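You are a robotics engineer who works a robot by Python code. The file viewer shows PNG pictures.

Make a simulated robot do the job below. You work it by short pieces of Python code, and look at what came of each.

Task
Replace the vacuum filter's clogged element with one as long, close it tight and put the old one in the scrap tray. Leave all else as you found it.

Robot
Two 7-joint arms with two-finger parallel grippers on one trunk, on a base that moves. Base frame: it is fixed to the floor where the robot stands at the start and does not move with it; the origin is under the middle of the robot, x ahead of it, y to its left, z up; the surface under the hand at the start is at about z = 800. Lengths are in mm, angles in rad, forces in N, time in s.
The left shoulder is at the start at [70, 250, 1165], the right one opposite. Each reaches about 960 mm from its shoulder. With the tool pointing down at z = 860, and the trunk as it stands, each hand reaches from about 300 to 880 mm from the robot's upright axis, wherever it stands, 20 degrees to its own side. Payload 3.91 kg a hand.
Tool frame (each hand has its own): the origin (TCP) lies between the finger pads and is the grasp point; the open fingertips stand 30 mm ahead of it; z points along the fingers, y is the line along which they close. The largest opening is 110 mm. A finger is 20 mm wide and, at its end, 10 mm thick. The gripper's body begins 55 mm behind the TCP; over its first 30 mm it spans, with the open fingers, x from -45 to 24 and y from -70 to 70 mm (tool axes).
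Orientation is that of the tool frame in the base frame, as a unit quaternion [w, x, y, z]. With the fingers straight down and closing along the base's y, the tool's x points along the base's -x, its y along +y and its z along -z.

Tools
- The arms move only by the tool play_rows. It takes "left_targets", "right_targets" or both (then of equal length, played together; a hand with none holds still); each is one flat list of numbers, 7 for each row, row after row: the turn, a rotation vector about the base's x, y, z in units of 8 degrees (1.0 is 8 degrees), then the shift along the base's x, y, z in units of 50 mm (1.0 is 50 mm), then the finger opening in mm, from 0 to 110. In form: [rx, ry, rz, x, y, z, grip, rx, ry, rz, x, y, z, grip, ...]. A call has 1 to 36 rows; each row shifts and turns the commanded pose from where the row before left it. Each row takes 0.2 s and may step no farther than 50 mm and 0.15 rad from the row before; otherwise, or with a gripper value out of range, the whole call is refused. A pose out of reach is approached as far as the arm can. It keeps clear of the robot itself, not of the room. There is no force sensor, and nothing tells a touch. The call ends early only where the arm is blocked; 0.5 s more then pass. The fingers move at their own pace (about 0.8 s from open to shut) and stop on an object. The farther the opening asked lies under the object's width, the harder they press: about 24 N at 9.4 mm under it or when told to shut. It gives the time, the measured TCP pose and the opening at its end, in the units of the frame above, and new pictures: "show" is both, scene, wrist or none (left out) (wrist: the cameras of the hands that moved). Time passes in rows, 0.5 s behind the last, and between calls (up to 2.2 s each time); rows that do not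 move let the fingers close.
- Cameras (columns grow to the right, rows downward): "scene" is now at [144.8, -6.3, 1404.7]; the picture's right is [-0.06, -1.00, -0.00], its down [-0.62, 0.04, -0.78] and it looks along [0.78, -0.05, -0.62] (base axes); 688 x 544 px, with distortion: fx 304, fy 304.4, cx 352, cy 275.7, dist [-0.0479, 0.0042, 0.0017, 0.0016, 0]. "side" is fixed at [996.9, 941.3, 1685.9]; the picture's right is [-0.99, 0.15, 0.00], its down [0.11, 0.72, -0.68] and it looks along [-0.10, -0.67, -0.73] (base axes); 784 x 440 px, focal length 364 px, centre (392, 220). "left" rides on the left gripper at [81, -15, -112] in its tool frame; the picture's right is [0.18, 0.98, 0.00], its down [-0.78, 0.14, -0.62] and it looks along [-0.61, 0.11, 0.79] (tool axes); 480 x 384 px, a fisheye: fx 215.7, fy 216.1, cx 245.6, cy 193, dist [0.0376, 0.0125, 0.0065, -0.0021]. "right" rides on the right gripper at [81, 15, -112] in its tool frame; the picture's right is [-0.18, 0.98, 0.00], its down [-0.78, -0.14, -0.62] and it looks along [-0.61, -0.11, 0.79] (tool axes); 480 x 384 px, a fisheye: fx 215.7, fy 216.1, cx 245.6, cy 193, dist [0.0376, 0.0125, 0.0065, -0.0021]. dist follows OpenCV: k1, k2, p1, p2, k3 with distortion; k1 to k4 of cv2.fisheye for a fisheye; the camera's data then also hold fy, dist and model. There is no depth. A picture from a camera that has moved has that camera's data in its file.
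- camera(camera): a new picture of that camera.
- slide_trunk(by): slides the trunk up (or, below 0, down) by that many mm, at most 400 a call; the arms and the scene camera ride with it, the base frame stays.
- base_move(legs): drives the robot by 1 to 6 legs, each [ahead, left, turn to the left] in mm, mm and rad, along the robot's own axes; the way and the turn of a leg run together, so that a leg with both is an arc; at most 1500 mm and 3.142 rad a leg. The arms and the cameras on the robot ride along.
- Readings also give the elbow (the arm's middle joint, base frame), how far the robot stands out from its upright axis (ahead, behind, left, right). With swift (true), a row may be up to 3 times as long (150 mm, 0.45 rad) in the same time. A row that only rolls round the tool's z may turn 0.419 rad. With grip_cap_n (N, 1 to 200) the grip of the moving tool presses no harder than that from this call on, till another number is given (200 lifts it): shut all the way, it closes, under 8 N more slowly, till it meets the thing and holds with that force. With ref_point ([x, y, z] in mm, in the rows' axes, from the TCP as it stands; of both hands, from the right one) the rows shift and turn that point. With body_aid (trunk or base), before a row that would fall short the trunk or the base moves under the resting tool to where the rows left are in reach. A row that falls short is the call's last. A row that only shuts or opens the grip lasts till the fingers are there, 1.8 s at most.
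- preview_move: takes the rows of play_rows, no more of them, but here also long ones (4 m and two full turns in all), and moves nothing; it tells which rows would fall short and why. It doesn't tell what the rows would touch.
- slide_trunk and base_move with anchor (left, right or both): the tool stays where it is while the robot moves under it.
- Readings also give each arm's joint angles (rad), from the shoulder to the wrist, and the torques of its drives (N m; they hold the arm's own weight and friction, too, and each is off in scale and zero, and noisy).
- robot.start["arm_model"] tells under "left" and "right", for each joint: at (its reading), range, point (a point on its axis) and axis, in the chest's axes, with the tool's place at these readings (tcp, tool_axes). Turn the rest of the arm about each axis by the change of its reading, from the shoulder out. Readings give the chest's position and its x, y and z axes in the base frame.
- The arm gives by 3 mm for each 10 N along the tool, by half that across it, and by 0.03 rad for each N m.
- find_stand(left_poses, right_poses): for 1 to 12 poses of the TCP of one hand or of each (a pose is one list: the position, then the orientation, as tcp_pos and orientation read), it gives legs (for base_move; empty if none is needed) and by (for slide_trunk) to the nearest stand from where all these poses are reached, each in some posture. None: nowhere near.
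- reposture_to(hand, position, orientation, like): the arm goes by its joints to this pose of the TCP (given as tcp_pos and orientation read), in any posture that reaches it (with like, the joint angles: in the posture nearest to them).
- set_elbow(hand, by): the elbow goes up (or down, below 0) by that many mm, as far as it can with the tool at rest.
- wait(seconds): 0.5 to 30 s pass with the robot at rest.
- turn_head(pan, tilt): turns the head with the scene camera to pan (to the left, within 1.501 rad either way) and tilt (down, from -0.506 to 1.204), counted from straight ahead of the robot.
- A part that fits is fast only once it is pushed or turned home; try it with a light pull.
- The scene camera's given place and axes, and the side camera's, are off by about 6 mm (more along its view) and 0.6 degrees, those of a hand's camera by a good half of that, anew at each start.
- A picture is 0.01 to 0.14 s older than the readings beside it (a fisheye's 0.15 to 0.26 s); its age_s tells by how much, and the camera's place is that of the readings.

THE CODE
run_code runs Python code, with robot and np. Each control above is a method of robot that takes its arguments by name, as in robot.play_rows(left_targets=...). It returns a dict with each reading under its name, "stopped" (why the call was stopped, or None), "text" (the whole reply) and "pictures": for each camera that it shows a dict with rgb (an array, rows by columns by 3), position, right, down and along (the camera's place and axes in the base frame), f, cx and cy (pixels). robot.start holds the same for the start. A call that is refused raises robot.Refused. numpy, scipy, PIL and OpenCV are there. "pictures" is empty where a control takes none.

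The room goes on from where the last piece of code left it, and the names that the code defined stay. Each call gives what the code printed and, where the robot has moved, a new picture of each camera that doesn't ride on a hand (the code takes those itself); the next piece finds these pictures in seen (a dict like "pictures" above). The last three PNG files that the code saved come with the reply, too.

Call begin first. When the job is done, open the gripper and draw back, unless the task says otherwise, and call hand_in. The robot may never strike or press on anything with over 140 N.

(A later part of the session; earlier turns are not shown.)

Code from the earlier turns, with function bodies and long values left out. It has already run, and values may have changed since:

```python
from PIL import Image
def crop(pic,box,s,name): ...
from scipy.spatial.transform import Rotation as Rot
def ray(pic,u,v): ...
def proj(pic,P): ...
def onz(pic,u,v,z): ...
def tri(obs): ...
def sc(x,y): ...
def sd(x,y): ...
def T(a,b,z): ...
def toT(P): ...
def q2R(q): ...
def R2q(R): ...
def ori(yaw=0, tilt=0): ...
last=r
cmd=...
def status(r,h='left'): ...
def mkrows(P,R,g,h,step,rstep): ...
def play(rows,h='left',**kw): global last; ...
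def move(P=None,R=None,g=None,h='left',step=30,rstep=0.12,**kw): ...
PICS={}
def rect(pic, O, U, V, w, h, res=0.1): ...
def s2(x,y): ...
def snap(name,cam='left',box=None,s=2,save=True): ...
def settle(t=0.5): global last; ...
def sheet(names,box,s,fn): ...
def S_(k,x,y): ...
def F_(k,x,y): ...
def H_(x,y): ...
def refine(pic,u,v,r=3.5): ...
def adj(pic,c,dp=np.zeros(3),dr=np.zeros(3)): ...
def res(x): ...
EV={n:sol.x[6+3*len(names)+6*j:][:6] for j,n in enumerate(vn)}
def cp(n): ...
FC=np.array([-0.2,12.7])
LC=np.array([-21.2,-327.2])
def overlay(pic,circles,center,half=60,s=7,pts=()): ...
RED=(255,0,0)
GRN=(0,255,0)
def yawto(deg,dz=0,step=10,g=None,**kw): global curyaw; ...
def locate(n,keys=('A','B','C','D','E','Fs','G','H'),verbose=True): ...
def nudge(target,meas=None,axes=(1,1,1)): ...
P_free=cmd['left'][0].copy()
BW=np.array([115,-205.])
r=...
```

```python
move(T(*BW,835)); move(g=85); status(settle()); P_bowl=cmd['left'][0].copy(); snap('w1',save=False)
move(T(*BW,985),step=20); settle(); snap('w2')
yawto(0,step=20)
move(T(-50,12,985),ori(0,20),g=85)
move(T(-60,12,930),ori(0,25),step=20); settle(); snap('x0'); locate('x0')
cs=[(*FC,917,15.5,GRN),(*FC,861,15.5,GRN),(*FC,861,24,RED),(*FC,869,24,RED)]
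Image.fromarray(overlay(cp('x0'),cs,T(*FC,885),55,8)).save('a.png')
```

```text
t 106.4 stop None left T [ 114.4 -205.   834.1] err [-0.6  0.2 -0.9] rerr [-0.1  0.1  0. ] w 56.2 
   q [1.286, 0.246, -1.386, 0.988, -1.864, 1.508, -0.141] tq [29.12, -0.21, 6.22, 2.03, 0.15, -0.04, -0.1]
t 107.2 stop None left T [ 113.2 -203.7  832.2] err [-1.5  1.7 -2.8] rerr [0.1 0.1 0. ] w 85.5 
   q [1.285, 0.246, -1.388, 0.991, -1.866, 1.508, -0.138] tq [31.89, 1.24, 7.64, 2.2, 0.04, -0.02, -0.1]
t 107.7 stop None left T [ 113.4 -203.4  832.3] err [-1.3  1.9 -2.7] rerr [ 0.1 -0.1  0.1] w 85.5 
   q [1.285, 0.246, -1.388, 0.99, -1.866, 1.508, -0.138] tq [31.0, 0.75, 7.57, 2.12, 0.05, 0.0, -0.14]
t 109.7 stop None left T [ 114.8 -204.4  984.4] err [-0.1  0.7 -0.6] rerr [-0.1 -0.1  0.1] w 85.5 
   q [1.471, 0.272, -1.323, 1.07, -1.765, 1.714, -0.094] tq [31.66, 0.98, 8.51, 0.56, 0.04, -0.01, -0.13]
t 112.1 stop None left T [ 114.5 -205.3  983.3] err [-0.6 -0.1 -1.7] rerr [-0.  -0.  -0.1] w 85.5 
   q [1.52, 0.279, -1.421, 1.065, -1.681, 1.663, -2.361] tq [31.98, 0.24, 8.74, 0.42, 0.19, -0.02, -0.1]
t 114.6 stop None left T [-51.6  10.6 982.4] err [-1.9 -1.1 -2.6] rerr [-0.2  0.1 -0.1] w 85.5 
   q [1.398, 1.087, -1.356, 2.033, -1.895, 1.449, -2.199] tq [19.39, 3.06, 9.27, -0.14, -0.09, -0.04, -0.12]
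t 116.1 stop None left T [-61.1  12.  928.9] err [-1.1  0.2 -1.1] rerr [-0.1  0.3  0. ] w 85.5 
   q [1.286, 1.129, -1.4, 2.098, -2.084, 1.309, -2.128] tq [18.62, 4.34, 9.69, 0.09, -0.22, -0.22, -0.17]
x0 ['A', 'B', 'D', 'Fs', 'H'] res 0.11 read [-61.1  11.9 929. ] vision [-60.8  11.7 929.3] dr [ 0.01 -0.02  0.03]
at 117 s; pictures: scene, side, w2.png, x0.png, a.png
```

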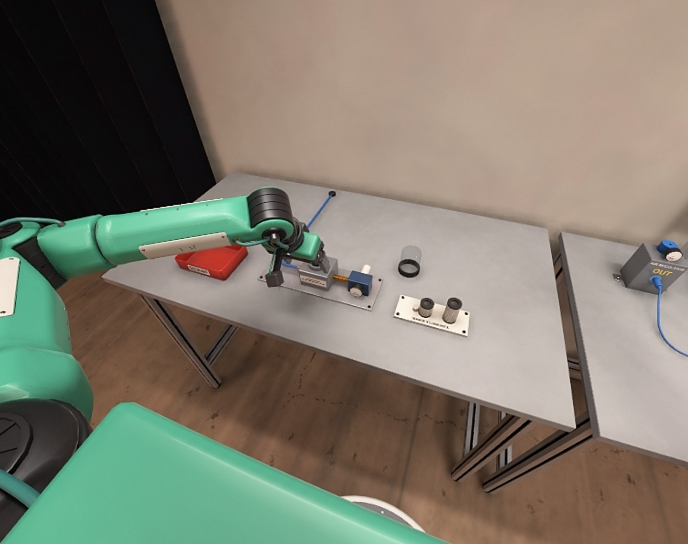

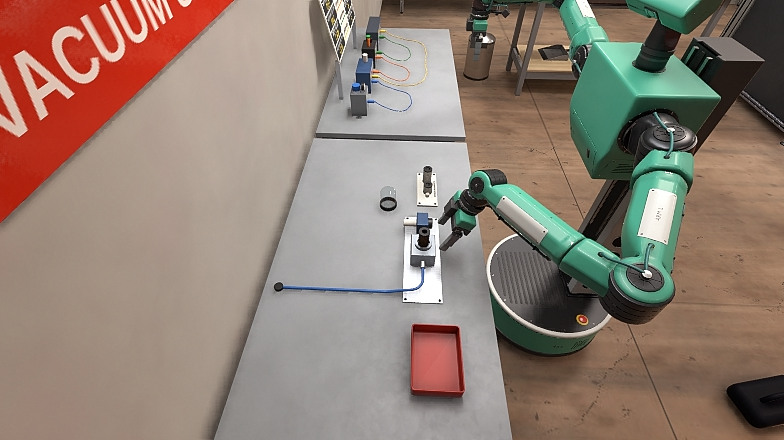

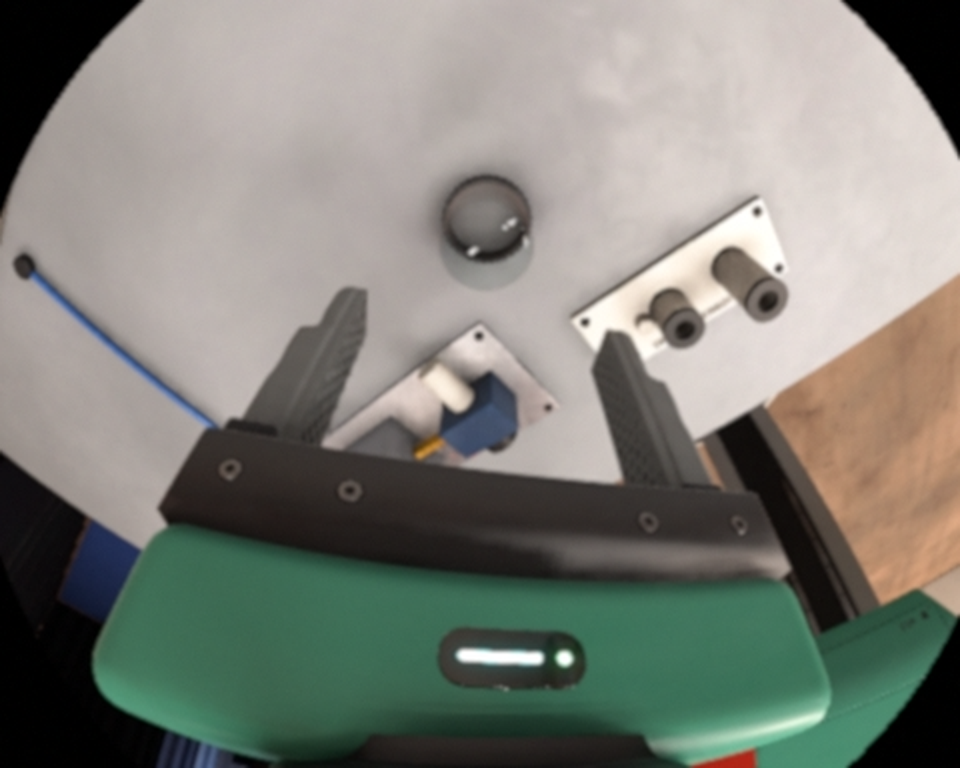

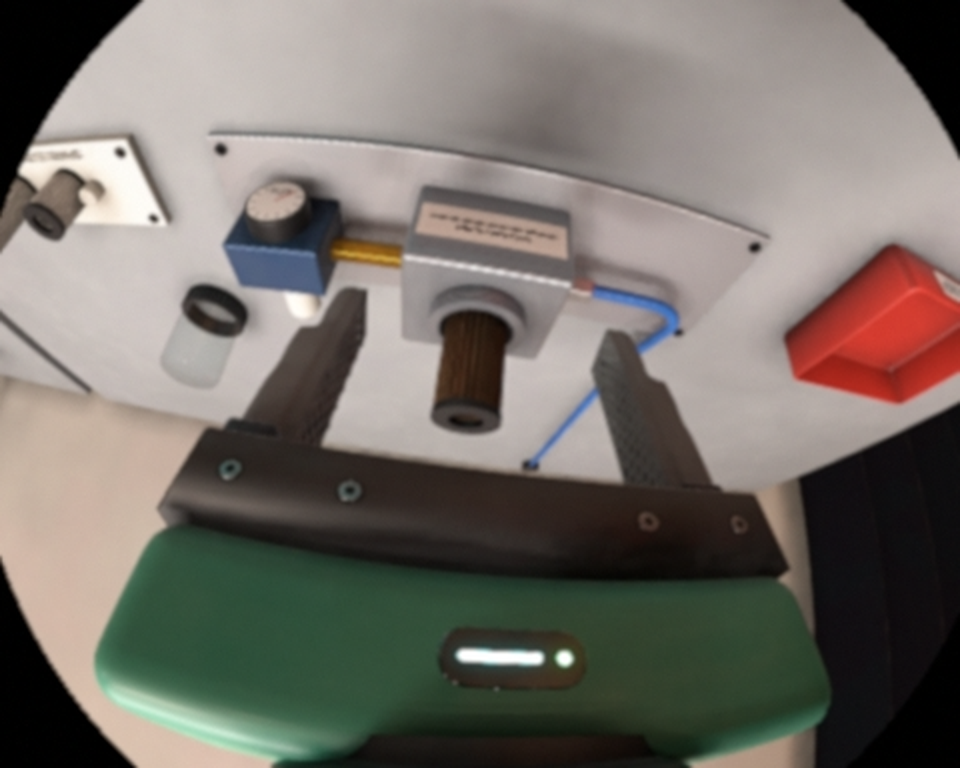

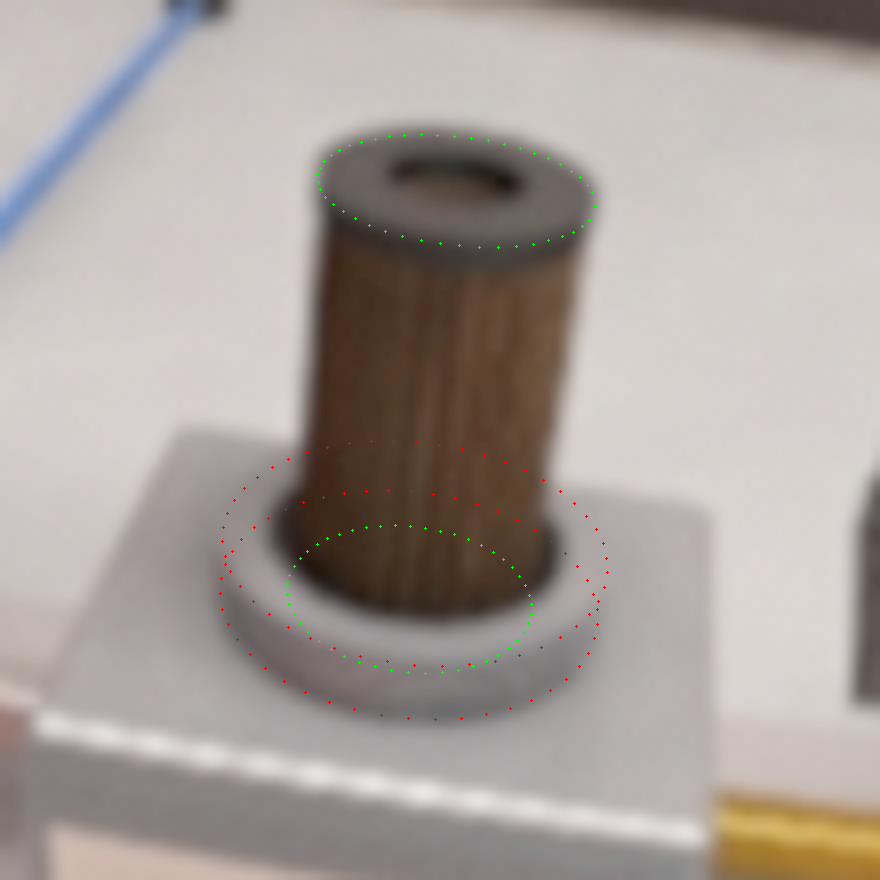

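```python
move(T(-40,12,965),ori(0,10),g=65)
move(T(0.8,12.0,965),ori(0,0))
move(T(0.8,12.0,913),step=12); settle(); snap('x1',save=False); t2=locate('x1')
nudge(T(0.2,11.8,912),t2)
snap('x2',save=False); locate('x2')
move(g=0,grip_cap_n=15); status(settle()); snap('x3'); locate('x3'); P_el=cmd['left'][0].copy()
for dz in (2,3,5):
    r=move(cmd['left'][0]+[0,0,dz])
settle(); snap('x4'); locate('x4')
```

```text
t 117.8 stop None left T [-40.9  12.5 964.7] err [-0.8  0.7 -0.3] rerr [ 0.1  0.1 -0.2] w 65.4 
   q [1.393, 1.018, -1.363, 1.897, -1.778, 1.541, -2.274] tq [20.48, 3.18, 9.75, 0.27, -0.16, -0.17, -0.02]
t 118.7 stop None left T [ -0.7  11.5 963.7] err [-1.6 -0.2 -1.3] rerr [ 0.1  0.1 -0.1] w 65.4 
   q [1.449, 0.888, -1.4, 1.646, -1.644, 1.653, -2.389] tq [24.0, 2.3, 9.72, -0.01, 0.0, 0.08, -0.08]
t 120.1 stop None left T [  0.6  10.2 912.2] err [-0.6 -1.7 -0.8] rerr [ 0.2 -0.  -0.1] w 65.4 
   q [1.354, 0.88, -1.426, 1.628, -1.714, 1.555, -2.398] tq [23.59, 3.53, 9.57, 0.06, 0.03, -0.1, -0.12]
x1 ['A', 'B', 'C', 'D', 'Fs', 'H'] res 0.16 read [  0.6  10.3 912.2] vision [  0.6   9.2 912.4] dr [ 0.01 -0.01 -0.1 ]
t 121.2 stop None left T [ -0.2  13.8 912.7] err [-0.7 -0.7  0.1] rerr [ 0.2 -0.  -0.1] w 65.4 
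   q [1.353, 0.885, -1.424, 1.628, -1.714, 1.553, -2.403] tq [23.96, 3.56, 9.98, 0.66, -0.05, -0.08, -0.14]
t 121.7 stop None left T [ -0.3  13.8 912.5] err [-0.8 -0.7 -0.1] rerr [ 0.2 -0.  -0.1] w 65.4 
   q [1.353, 0.885, -1.426, 1.628, -1.714, 1.553, -2.403] tq [24.39, 3.26, 10.24, 0.41, 0.09, 0.07, -0.1]
x2 ['A', 'B', 'C', 'D', 'Fs', 'H'] res 0.21 read [ -0.3  13.8 912.5] vision [  0.1  12.8 913.2] dr [-0.03 -0.02 -0.05]
t 123.2 stop None left T [ -0.5  13.1 912.4] err [-1.2 -1.4 -0.2] rerr [-0.1  0.2 -0.2] w 31.5 
   q [1.351, 0.885, -1.422, 1.625, -1.707, 1.553, -2.407] tq [24.03, 4.84, 9.2, -0.65, -0.45, 0.41, -0.11]
t 123.7 stop None left T [ -0.5  13.1 912.4] err [-1.2 -1.4 -0.2] rerr [-0.1  0.2 -0.2] w 31.6 
   q [1.351, 0.885, -1.422, 1.625, -1.707, 1.553, -2.409] tq [23.5, 5.27, 9.14, -0.79, -0.48, 0.31, -0.06]
x3 ['A', 'B', 'C', 'D', 'Fs', 'H'] res 0.15 read [ -0.5  13.1 912.4] vision [ -0.3  13.2 911.9] dr [ 0.05  0.01 -0.02]
t 124.2 stop None left T [ -0.8  12.2 913.5] err [-1.7 -2.2 -1.1] rerr [-0.1  0.4 -0.4] w 31.6 
   q [1.353, 0.885, -1.421, 1.625, -1.705, 1.555, -2.409] tq [25.65, 5.52, 10.32, 0.04, -0.5, 0.34, -0.03]
t 124.7 stop None left T [ -0.4  12.5 915.6] err [-1.2 -2.  -2. ] rerr [-0.1  0.2 -0.2] w 31.6 
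   q [1.356, 0.885, -1.419, 1.627, -1.702, 1.56, -2.407] tq [25.11, 5.29, 10.2, -0.47, -0.49, 0.47, -0.07]
t 125.2 stop None left T [ -0.5  11.1 921.7] err [-1.6 -3.3 -0.9] rerr [-0.2  0.3 -0.2] w 31.6 
   q [1.363, 0.887, -1.415, 1.628, -1.698, 1.567, -2.407] tq [24.72, 5.42, 9.82, -0.97, -0.5, 0.39, -0.03]
x4 ['A', 'B', 'C', 'D', 'Fs', 'H'] res 0.13 read [ -0.4  11.1 921.8] vision [ -0.2  10.  921.6] dr [-0.05 -0.01 -0.1 ]
at 126 s; pictures: scene, side, x3.png, x4.png
```

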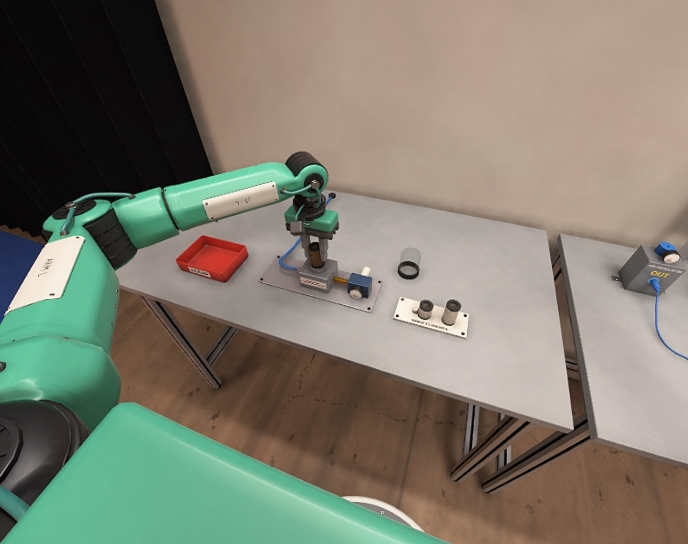

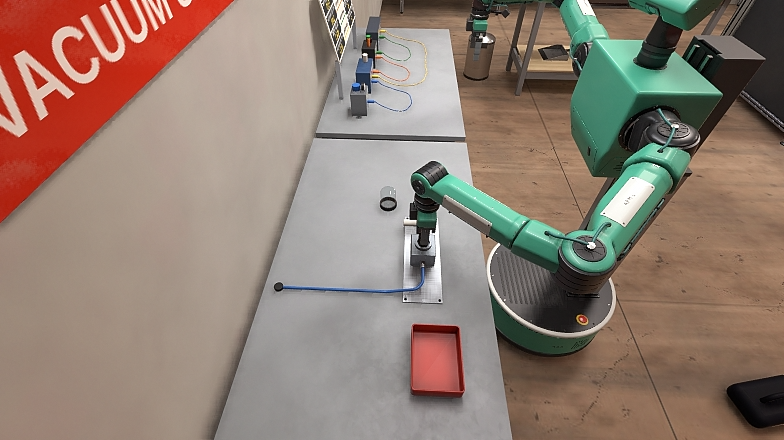

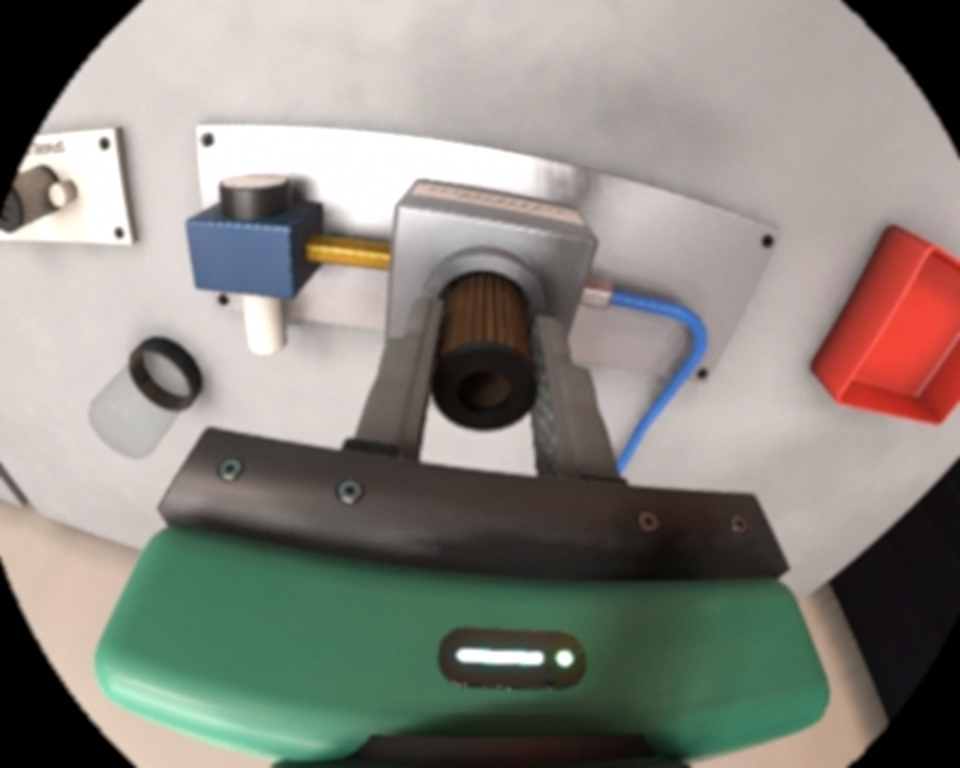

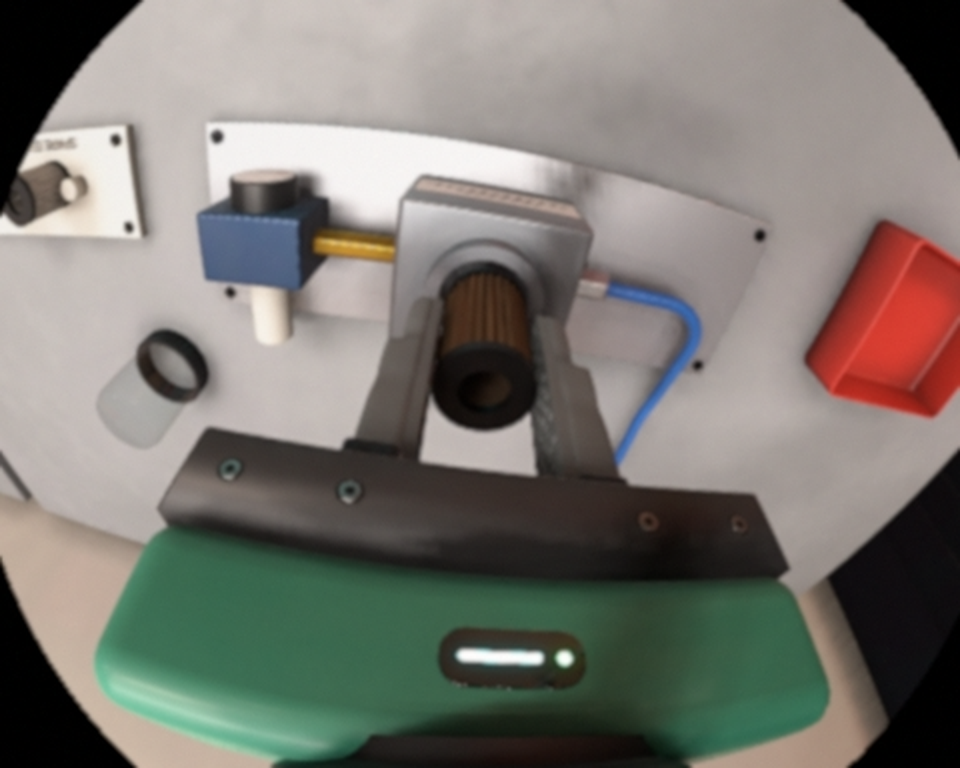

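```python
move(cmd['left'][0]+[0,0,12],step=4); settle(); snap('x5',save=False); locate('x5')
move(cmd['left'][0]+[0,0,50],step=10); settle(); snap('x6'); locate('x6')
snap('sc2','scene',(270,190,370,300),8)
move(T(0,150,975)); settle(); snap('x7'); locate('x7')
```

```text
t 127.3 stop None left T [  0.6  15.  933. ] err [ 0.3  0.3 -1.6] rerr [-0.1  0.1 -0.2] w 31.6 
   q [1.379, 0.888, -1.407, 1.634, -1.688, 1.588, -2.405] tq [22.37, 4.77, 9.31, -0.29, -0.31, 0.4, -0.14]
x5 ['A', 'B', 'C', 'D', 'Fs', 'H'] res 0.15 read [  0.4  15.2 933.1] vision [ -0.2  15.1 933.2] dr [0.   0.04 0.04]
t 129.2 stop None left T [ -0.3  15.2 982.1] err [-0.6  0.7 -2.5] rerr [ 0.   0.2 -0.2] w 31.6 
   q [1.445, 0.89, -1.374, 1.641, -1.642, 1.674, -2.4] tq [24.2, 1.53, 9.67, 0.04, 0.06, 0.1, -0.05]
x6 ['A', 'B', 'C', 'D', 'Fs'] res 0.19 read [ -0.1  15.2 981.9] vision [  0.1  15.3 981.4] dr [0.03 0.   0.  ]
t 131.7 stop None left T [  0.7 149.4 974.1] err [ 0.6 -0.7 -0.9] rerr [ 0.   0.2 -0.2] w 31.6 
   q [1.414, 1.065, -1.351, 1.522, -1.649, 1.648, -2.693] tq [22.42, 3.39, 9.79, 0.16, 0.0, 0.14, -0.06]
x7 ['A', 'B', 'C'] res 0.32 read [  0.8 149.3 974.1] vision [  0.4 149.1 974.5] dr [-0.02  0.07 -0.02]
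at 132 s; pictures: scene, side, x6.png, sc2.png, x7.png
```

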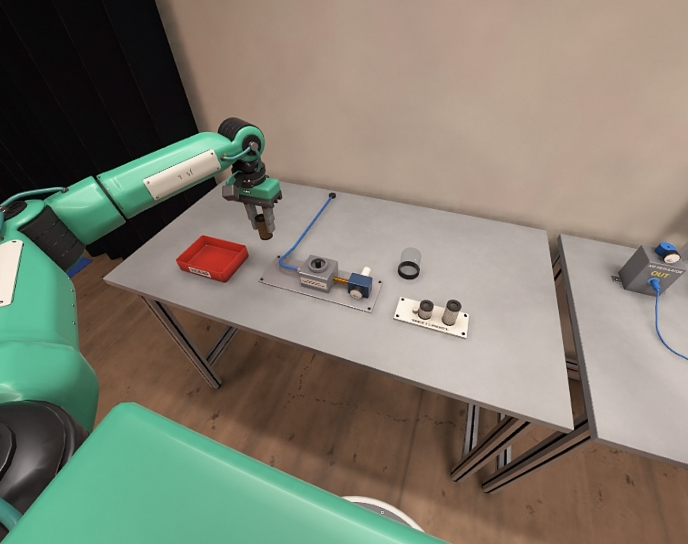

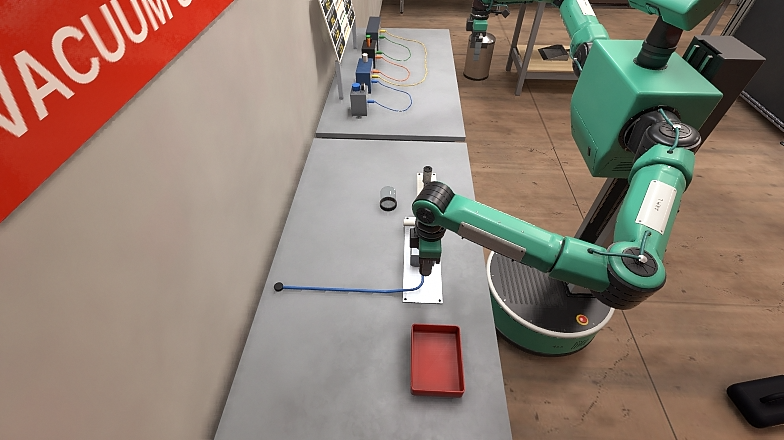

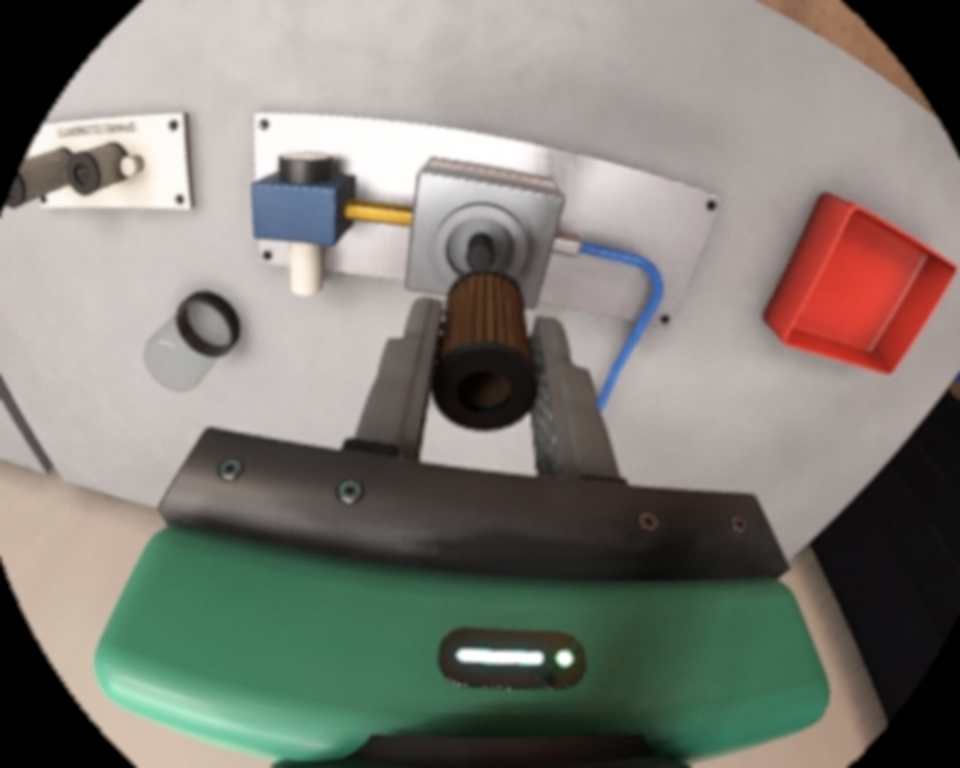

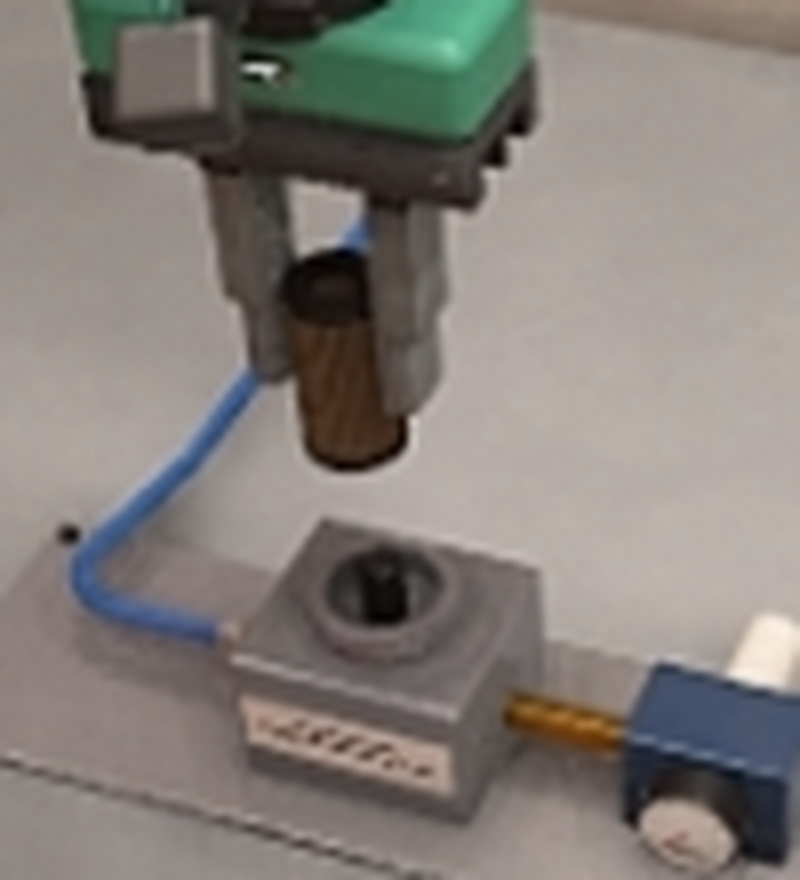

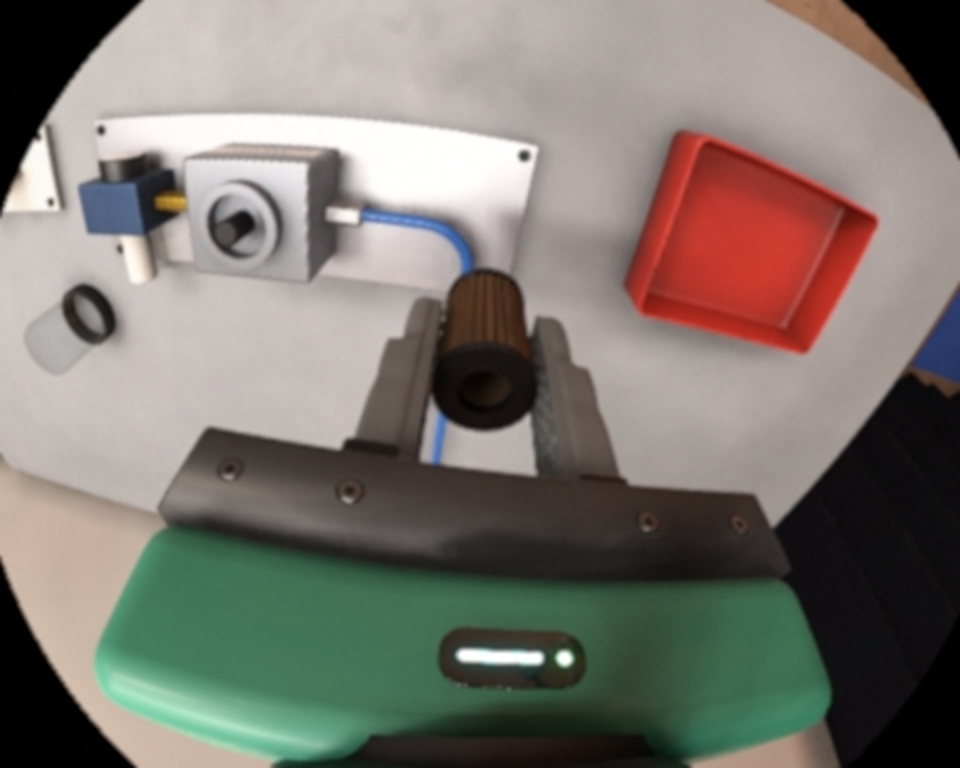

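```python
def tcp_from(n):
    pic=PICS[n]; q=cp(n)
    M=np.stack([pic['right'],pic['down'],pic['along']],1); e=EV.get(n,np.zeros(6))
    Mt=np.array([[0.18,0.98,0],[-0.78,0.14,-0.62],[-0.61,0.11,0.79]]).T
    Rt=pic['tcp'][1].as_matrix()
    return pic['position']+e[:3]-Rot.from_rotvec(e[3:]).apply(Rt@np.array([81,-15,-112.])), Rt.T@(pic['position']-pic['tcp'][0])
for n in ['x1','x2','x3','x4','x5','x6','x7']:
    a,b=tcp_from(n); print(n,toT(a),b,toT(PICS[n]['tcp'][0]),PICS[n]['age_s'])
print({k:last[k] for k in ['robot x, y, heading','chest position','chest axes']})
x7=cp('x7');x6=cp('x6')
for z in (835,840):
    print([toT(onz(x7,*H_(*uv),z)) for uv in [(702,135),(877,216),(806,351),(641,314)]])
print([toT(onz(x7,*H_(*uv),804)) for uv in [(843,207),(785,327),(648,292)]])
print('corner',[ (toT(a),b) for a,b in [tri([(x7,*H_(877,216)),(x6,*H_(955,268))]),tri([(x7,*H_(806,351)),(x6,*H_(892,373))]),tri([(x7,*H_(641,314)),(x6,*H_(787,343))])]])
a,b=tri([(x7,*H_(225,234)),(x6,*H_(481,262))]);print('spigot',toT(a),b)
t=toT(tcp_from('x7')[0])
cs=[(t[0],t[1]+1,t[2]+5,16,GRN),(t[0],t[1]+1,t[2]+5-56,16,GRN),(t[0],t[1]+1,t[2]+5-34,16,RED)]
cs2=[(*FC,861,24,RED),(*FC,870,24,RED),(*FC,870,17.5,RED),(*FC,882,6.5,GRN),(*FC,861,6.5,GRN)]
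Image.fromarray(np.hstack([overlay(x7,cs,T(t[0],t[1],t[2]-20),48,8),overlay(x7,cs2,T(*FC,870),32,12)])).save('a.png')
```

```text
x1 [ -0.2  12.2 911.9] [  81.824  -11.942 -111.515] [  0.6  10.3 912.2] 0.18
x2 [ -0.5  14.7 911.4] [  81.583  -13.123 -110.12 ] [ -0.3  13.8 912.5] 0.177
x3 [ -0.6  13.8 912.2] [  81.226  -14.459 -112.26 ] [ -0.5  13.1 912.4] 0.165
x4 [  0.1  13.7 921.3] [  80.676  -11.303 -111.764] [ -0.4  11.1 921.8] 0.183
x5 [ -0.3  14.8 934. ] [  81.054  -15.29  -112.809] [  0.4  15.2 933.1] 0.178
x6 [ -0.2  15.5 982.8] [  81.328  -14.864 -113.471] [ -0.1  15.2 981.9] 0.173
x7 [ -0.2 150.5 973.6] [  81.582  -13.59  -111.071] [  0.8 149.3 974.1] 0.166
{'robot x, y, heading': [130.2, 118.2, -0.205], 'chest position': [133.9, 118.3, 1167.7], 'chest axes': [[0.979, -0.2038, -0.003], [0.2038, 0.979, 0.0002], [0.0029, -0.0008, 1.0]]}
[array([-88.3, 257.1, 835. ]), array([-88.7, 411.5, 835. ]), array([ 28.2, 412.8, 835. ]), array([ 30.8, 259.6, 835. ])]
[array([-88.1, 254.7, 840. ]), array([-88.5, 405.9, 840. ]), array([ 26.1, 407.2, 840. ]), array([ 28.5, 257.1, 840. ])]
[array([-83.5, 406.9, 804. ]), array([ 25.5, 408.9, 804. ]), array([ 26.3, 273.7, 804. ])]
corner [(array([-87.2, 403. , 842.5]), [1.2, 1.2]), (array([ 24.1, 400.7, 846.1]), [0.6, 0.6]), (array([ 26.6, 255.4, 843.5]), [0.4, 0.4])]
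spigot [  0.4  13.3 882. ] [1.1, 1.1]
at 132 s; pictures: a.png
```

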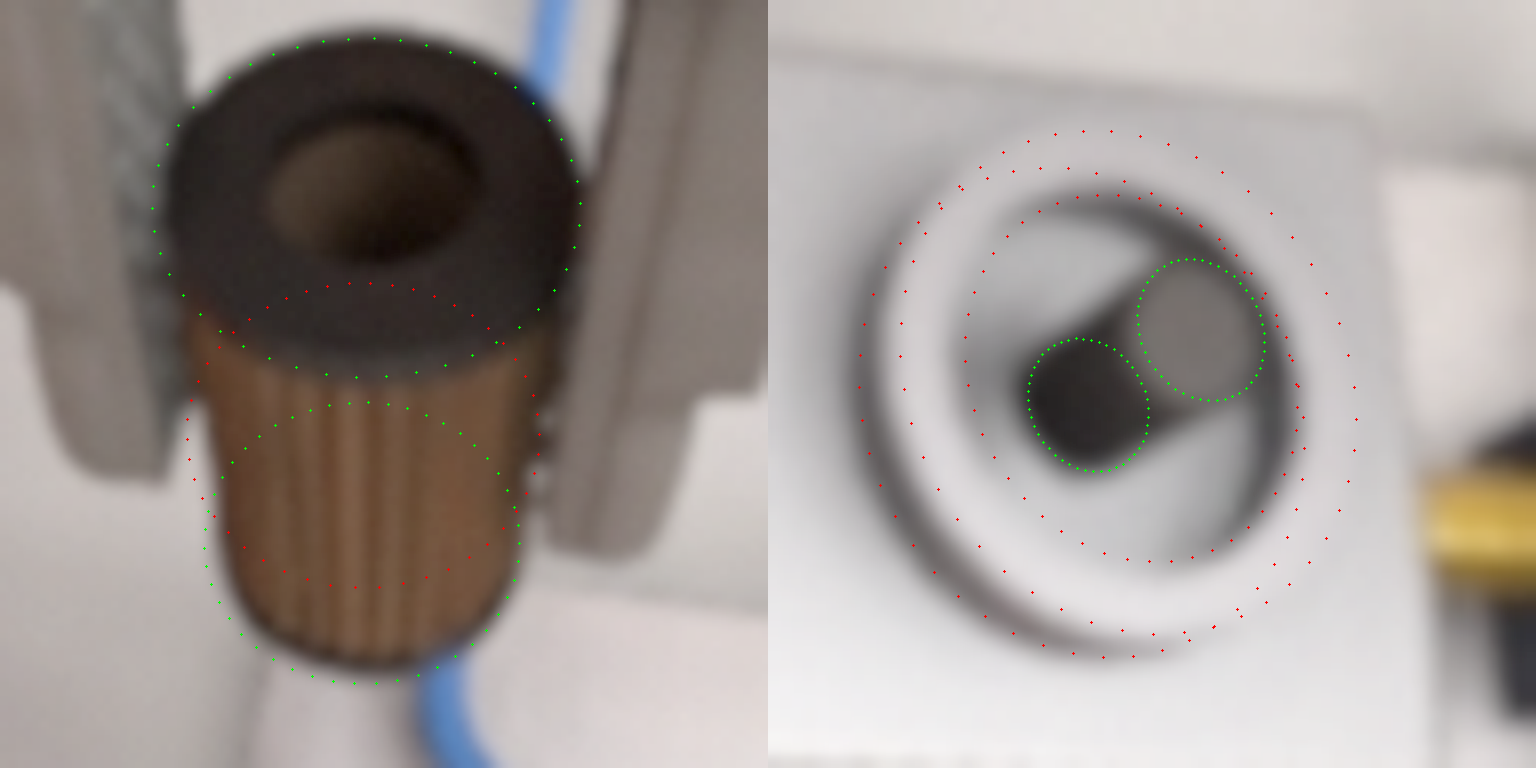

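```python
_loc=locate
def locate(n):
    if _loc(n,verbose=False) is None: print('no fix')
    t=tcp_from(n)[0]; print(n,'vision T',toT(t),'cmd',toT(PICS[n]['cmd'][0]),'e',EV.get(n,np.zeros(6))[:3].round(1)); return t
yawto(60,step=15)
move(T(-31,325,975))
move(T(-31,325,872),step=15); r=settle(); status(r); b=r['left_joint torques'][0]
for z in (864,861,859,857.5,856,854.5):
    r=move(T(-31,325,z))
    if r['left_joint torques'][0]<b-1.8: break
status(settle()); snap('y0'); locate('y0')
```

```text
t 133.6 stop None left T [ -1.4 149.  973.3] err [-1.6 -0.7 -1.7] rerr [ 0.2  0.1 -0. ] w 31.6 
   q [1.415, 1.068, -1.351, 1.529, -1.653, 1.651, -1.641] tq [21.76, 3.83, 9.87, -0.05, 0.03, -0.05, -0.06]
t 135.4 stop None left T [-32.9 323.2 974.9] err [-2.2 -1.4 -0.1] rerr [ 0.1  0.  -0.1] w 31.6 
   q [1.389, 1.237, -1.314, 1.3, -1.655, 1.635, -2.04] tq [19.96, 4.45, 9.13, 0.12, 0.0, 0.13, -0.08]
t 137.1 stop None left T [-34.  324.2 870. ] err [-3.1 -0.2 -2. ] rerr [ 0.1  0.  -0.1] w 31.6 
   q [1.297, 1.222, -1.445, 1.267, -1.625, 1.415, -2.049] tq [19.36, 7.34, 9.33, -0.25, 0.13, -0.06, -0.13]
t 137.6 stop None left T [-34.3 324.2 870.3] err [-3.4 -0.2 -1.7] rerr [ 0.1  0.  -0.1] w 31.6 
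   q [1.297, 1.222, -1.445, 1.267, -1.623, 1.415, -2.049] tq [19.51, 6.79, 9.38, -0.37, 0.07, 0.06, -0.09]
t 138.3 stop None left T [-34.3 325.2 862.5] err [-3.2  0.8 -1.5] rerr [ 0.1  0.  -0.1] w 31.6 
   q [1.283, 1.218, -1.447, 1.262, -1.623, 1.4, -2.051] tq [19.19, 7.54, 9.54, -0.91, 0.21, -0.14, -0.11]
t 138.8 stop None left T [-32.7 325.  859.2] err [-1.7  0.3 -1.8] rerr [ 0.1  0.  -0.1] w 31.6 
   q [1.279, 1.213, -1.449, 1.257, -1.625, 1.395, -2.051] tq [19.26, 7.39, 9.2, -0.49, 0.0, -0.07, -0.11]
t 139.2 stop None left T [-33.7 323.7 857.5] err [-2.9 -0.8 -1.5] rerr [ 0.1  0.  -0.1] w 31.6 
   q [1.278, 1.213, -1.449, 1.255, -1.625, 1.393, -2.051] tq [19.01, 6.89, 9.38, -0.6, 0.01, -0.05, -0.04]
t 139.8 stop None left T [-33.2 324.6 857.3] err [-2.3  0.  -0.2] rerr [ 0.1  0.  -0.1] w 31.6 
   q [1.274, 1.213, -1.449, 1.253, -1.625, 1.389, -2.053] tq [19.14, 6.36, 8.96, -0.32, -0.01, 0.01, -0.06]
t 140.5 stop None left T [-33.8 324.1 857.4] err [-2.9 -0.4  1.4] rerr [ 0.1  0.  -0.1] w 31.6 
   q [1.274, 1.21, -1.449, 1.248, -1.623, 1.389, -2.054] tq [18.76, 6.26, 8.73, -0.23, 0.01, -0.06, -0.05]
t 140.8 stop None left T [-33.7 324.  857.4] err [-2.9 -0.5  2.9] rerr [ 0.1  0.  -0.1] w 31.6 
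   q [1.272, 1.21, -1.449, 1.248, -1.625, 1.388, -2.054] tq [16.81, 5.91, 7.6, -0.91, 0.19, -0.14, -0.12]
t 141.3 stop None left T [-33.7 324.  857.4] err [-2.9 -0.5  2.9] rerr [ 0.1  0.  -0.1] w 31.6 
   q [1.272, 1.208, -1.449, 1.248, -1.623, 1.388, -2.054] tq [17.3, 5.96, 7.83, -0.39, 0.2, -0.08, -0.09]
few {}
no fix
y0 vision T [-32.6 324.5 855.9] cmd [-31.  325.  854.5] e [0. 0. 0.]
at 141 s; pictures: scene, side, y0.png
```

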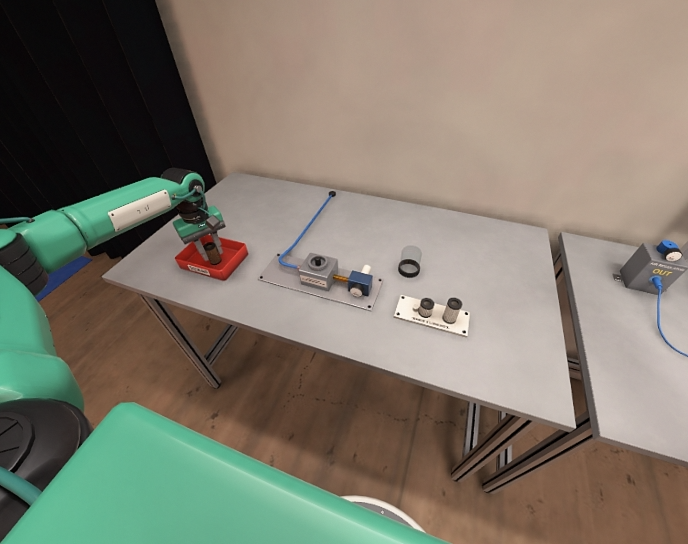

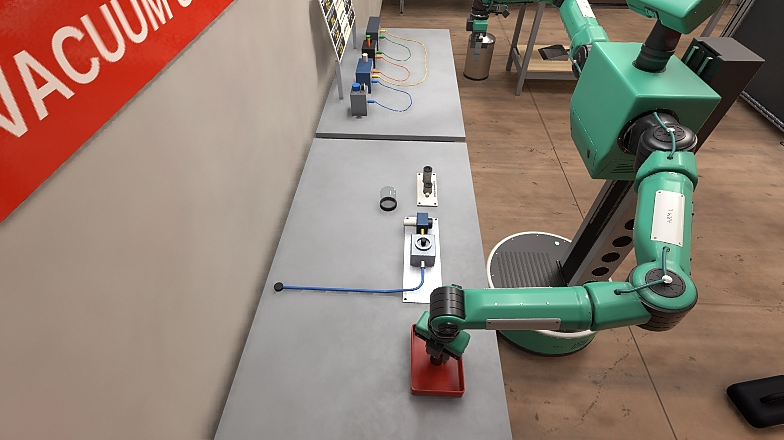

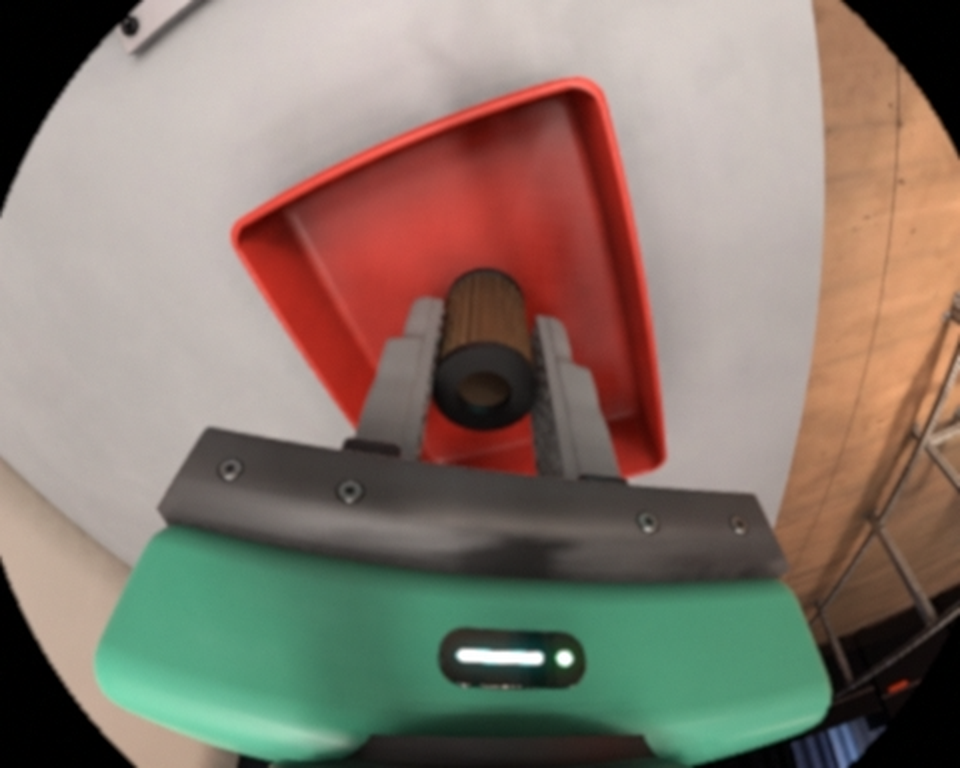

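```python
move(cmd['left'][0]+[0,0,2.5]); move(g=50); settle()
move(T(-31,325,985),step=15); settle(); snap('y1')
yawto(90,step=15)
move(T(-20,-327,985),step=40,g=60)
move(T(-20.5,-327.5,915),step=20); settle(); snap('z0'); t=locate('z0')
z0=cp('z0')
Image.fromarray(overlay(z0,[(*LC,864.5,16,GRN),(*LC,864.5,7.5,GRN),(*LC,808.5,16,RED)],T(*LC,840),45,9)).save('a.png')
```

```text
t 141.7 stop None left T [-33.7 323.8 857.5] err [-2.9 -0.7  0.5] rerr [ 0.1  0.  -0.1] w 31.6 
   q [1.274, 1.21, -1.449, 1.25, -1.625, 1.389, -2.054] tq [19.32, 7.48, 9.22, -0.09, 0.04, 0.13, -0.03]
t 142.3 stop None left T [-33.9 323.9 857.3] err [-3.1 -0.5  0.3] rerr [ 0.2  0.2 -0.1] w 50.5 
   q [1.272, 1.21, -1.449, 1.25, -1.625, 1.391, -2.054] tq [19.21, 6.81, 8.84, -0.33, -0.01, 0.07, -0.04]
t 145.0 stop None left T [-32.2 323.4 985.8] err [-1.5 -1.4  0.8] rerr [ 0.2  0.1 -0.1] w 50.5 
   q [1.449, 1.239, -1.356, 1.297, -1.639, 1.655, -2.042] tq [18.6, 3.25, 9.31, -0.58, 0.05, 0.01, -0.03]
t 146.7 stop None left T [-32.2 324.4 984.4] err [-1.3 -0.4 -0.6] rerr [ 0.3 -0.2 -0.1] w 50.5 
   q [1.475, 1.243, -1.391, 1.299, -1.63, 1.646, -1.515] tq [18.0, 3.42, 9.63, -0.37, 0.09, 0.03, -0.17]
t 150.6 stop None left T [ -23.  -327.6  983.9] err [-3.   0.  -1.1] rerr [0.1 0.1 0.2] w 59.6 
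   q [1.485, 0.215, -1.422, 1.473, -1.67, 1.689, -0.318] tq [27.64, 0.41, 10.25, 0.58, -0.06, -0.04, -0.13]
t 152.4 stop None left T [ -20.9 -326.5  914.5] err [-0.1  1.1 -0.5] rerr [ 0.  -0.   0.2] w 59.6 
   q [1.4, 0.218, -1.484, 1.457, -1.745, 1.599, -0.335] tq [28.38, 0.3, 9.78, 0.99, 0.08, -0.04, -0.12]
z0 vision T [ -21.2 -325.6  913.8] cmd [ -20.5 -327.5  915. ] e [ 0.3  0.5 -0.4]
at 153 s; pictures: scene, side, y1.png, z0.png, a.png
```

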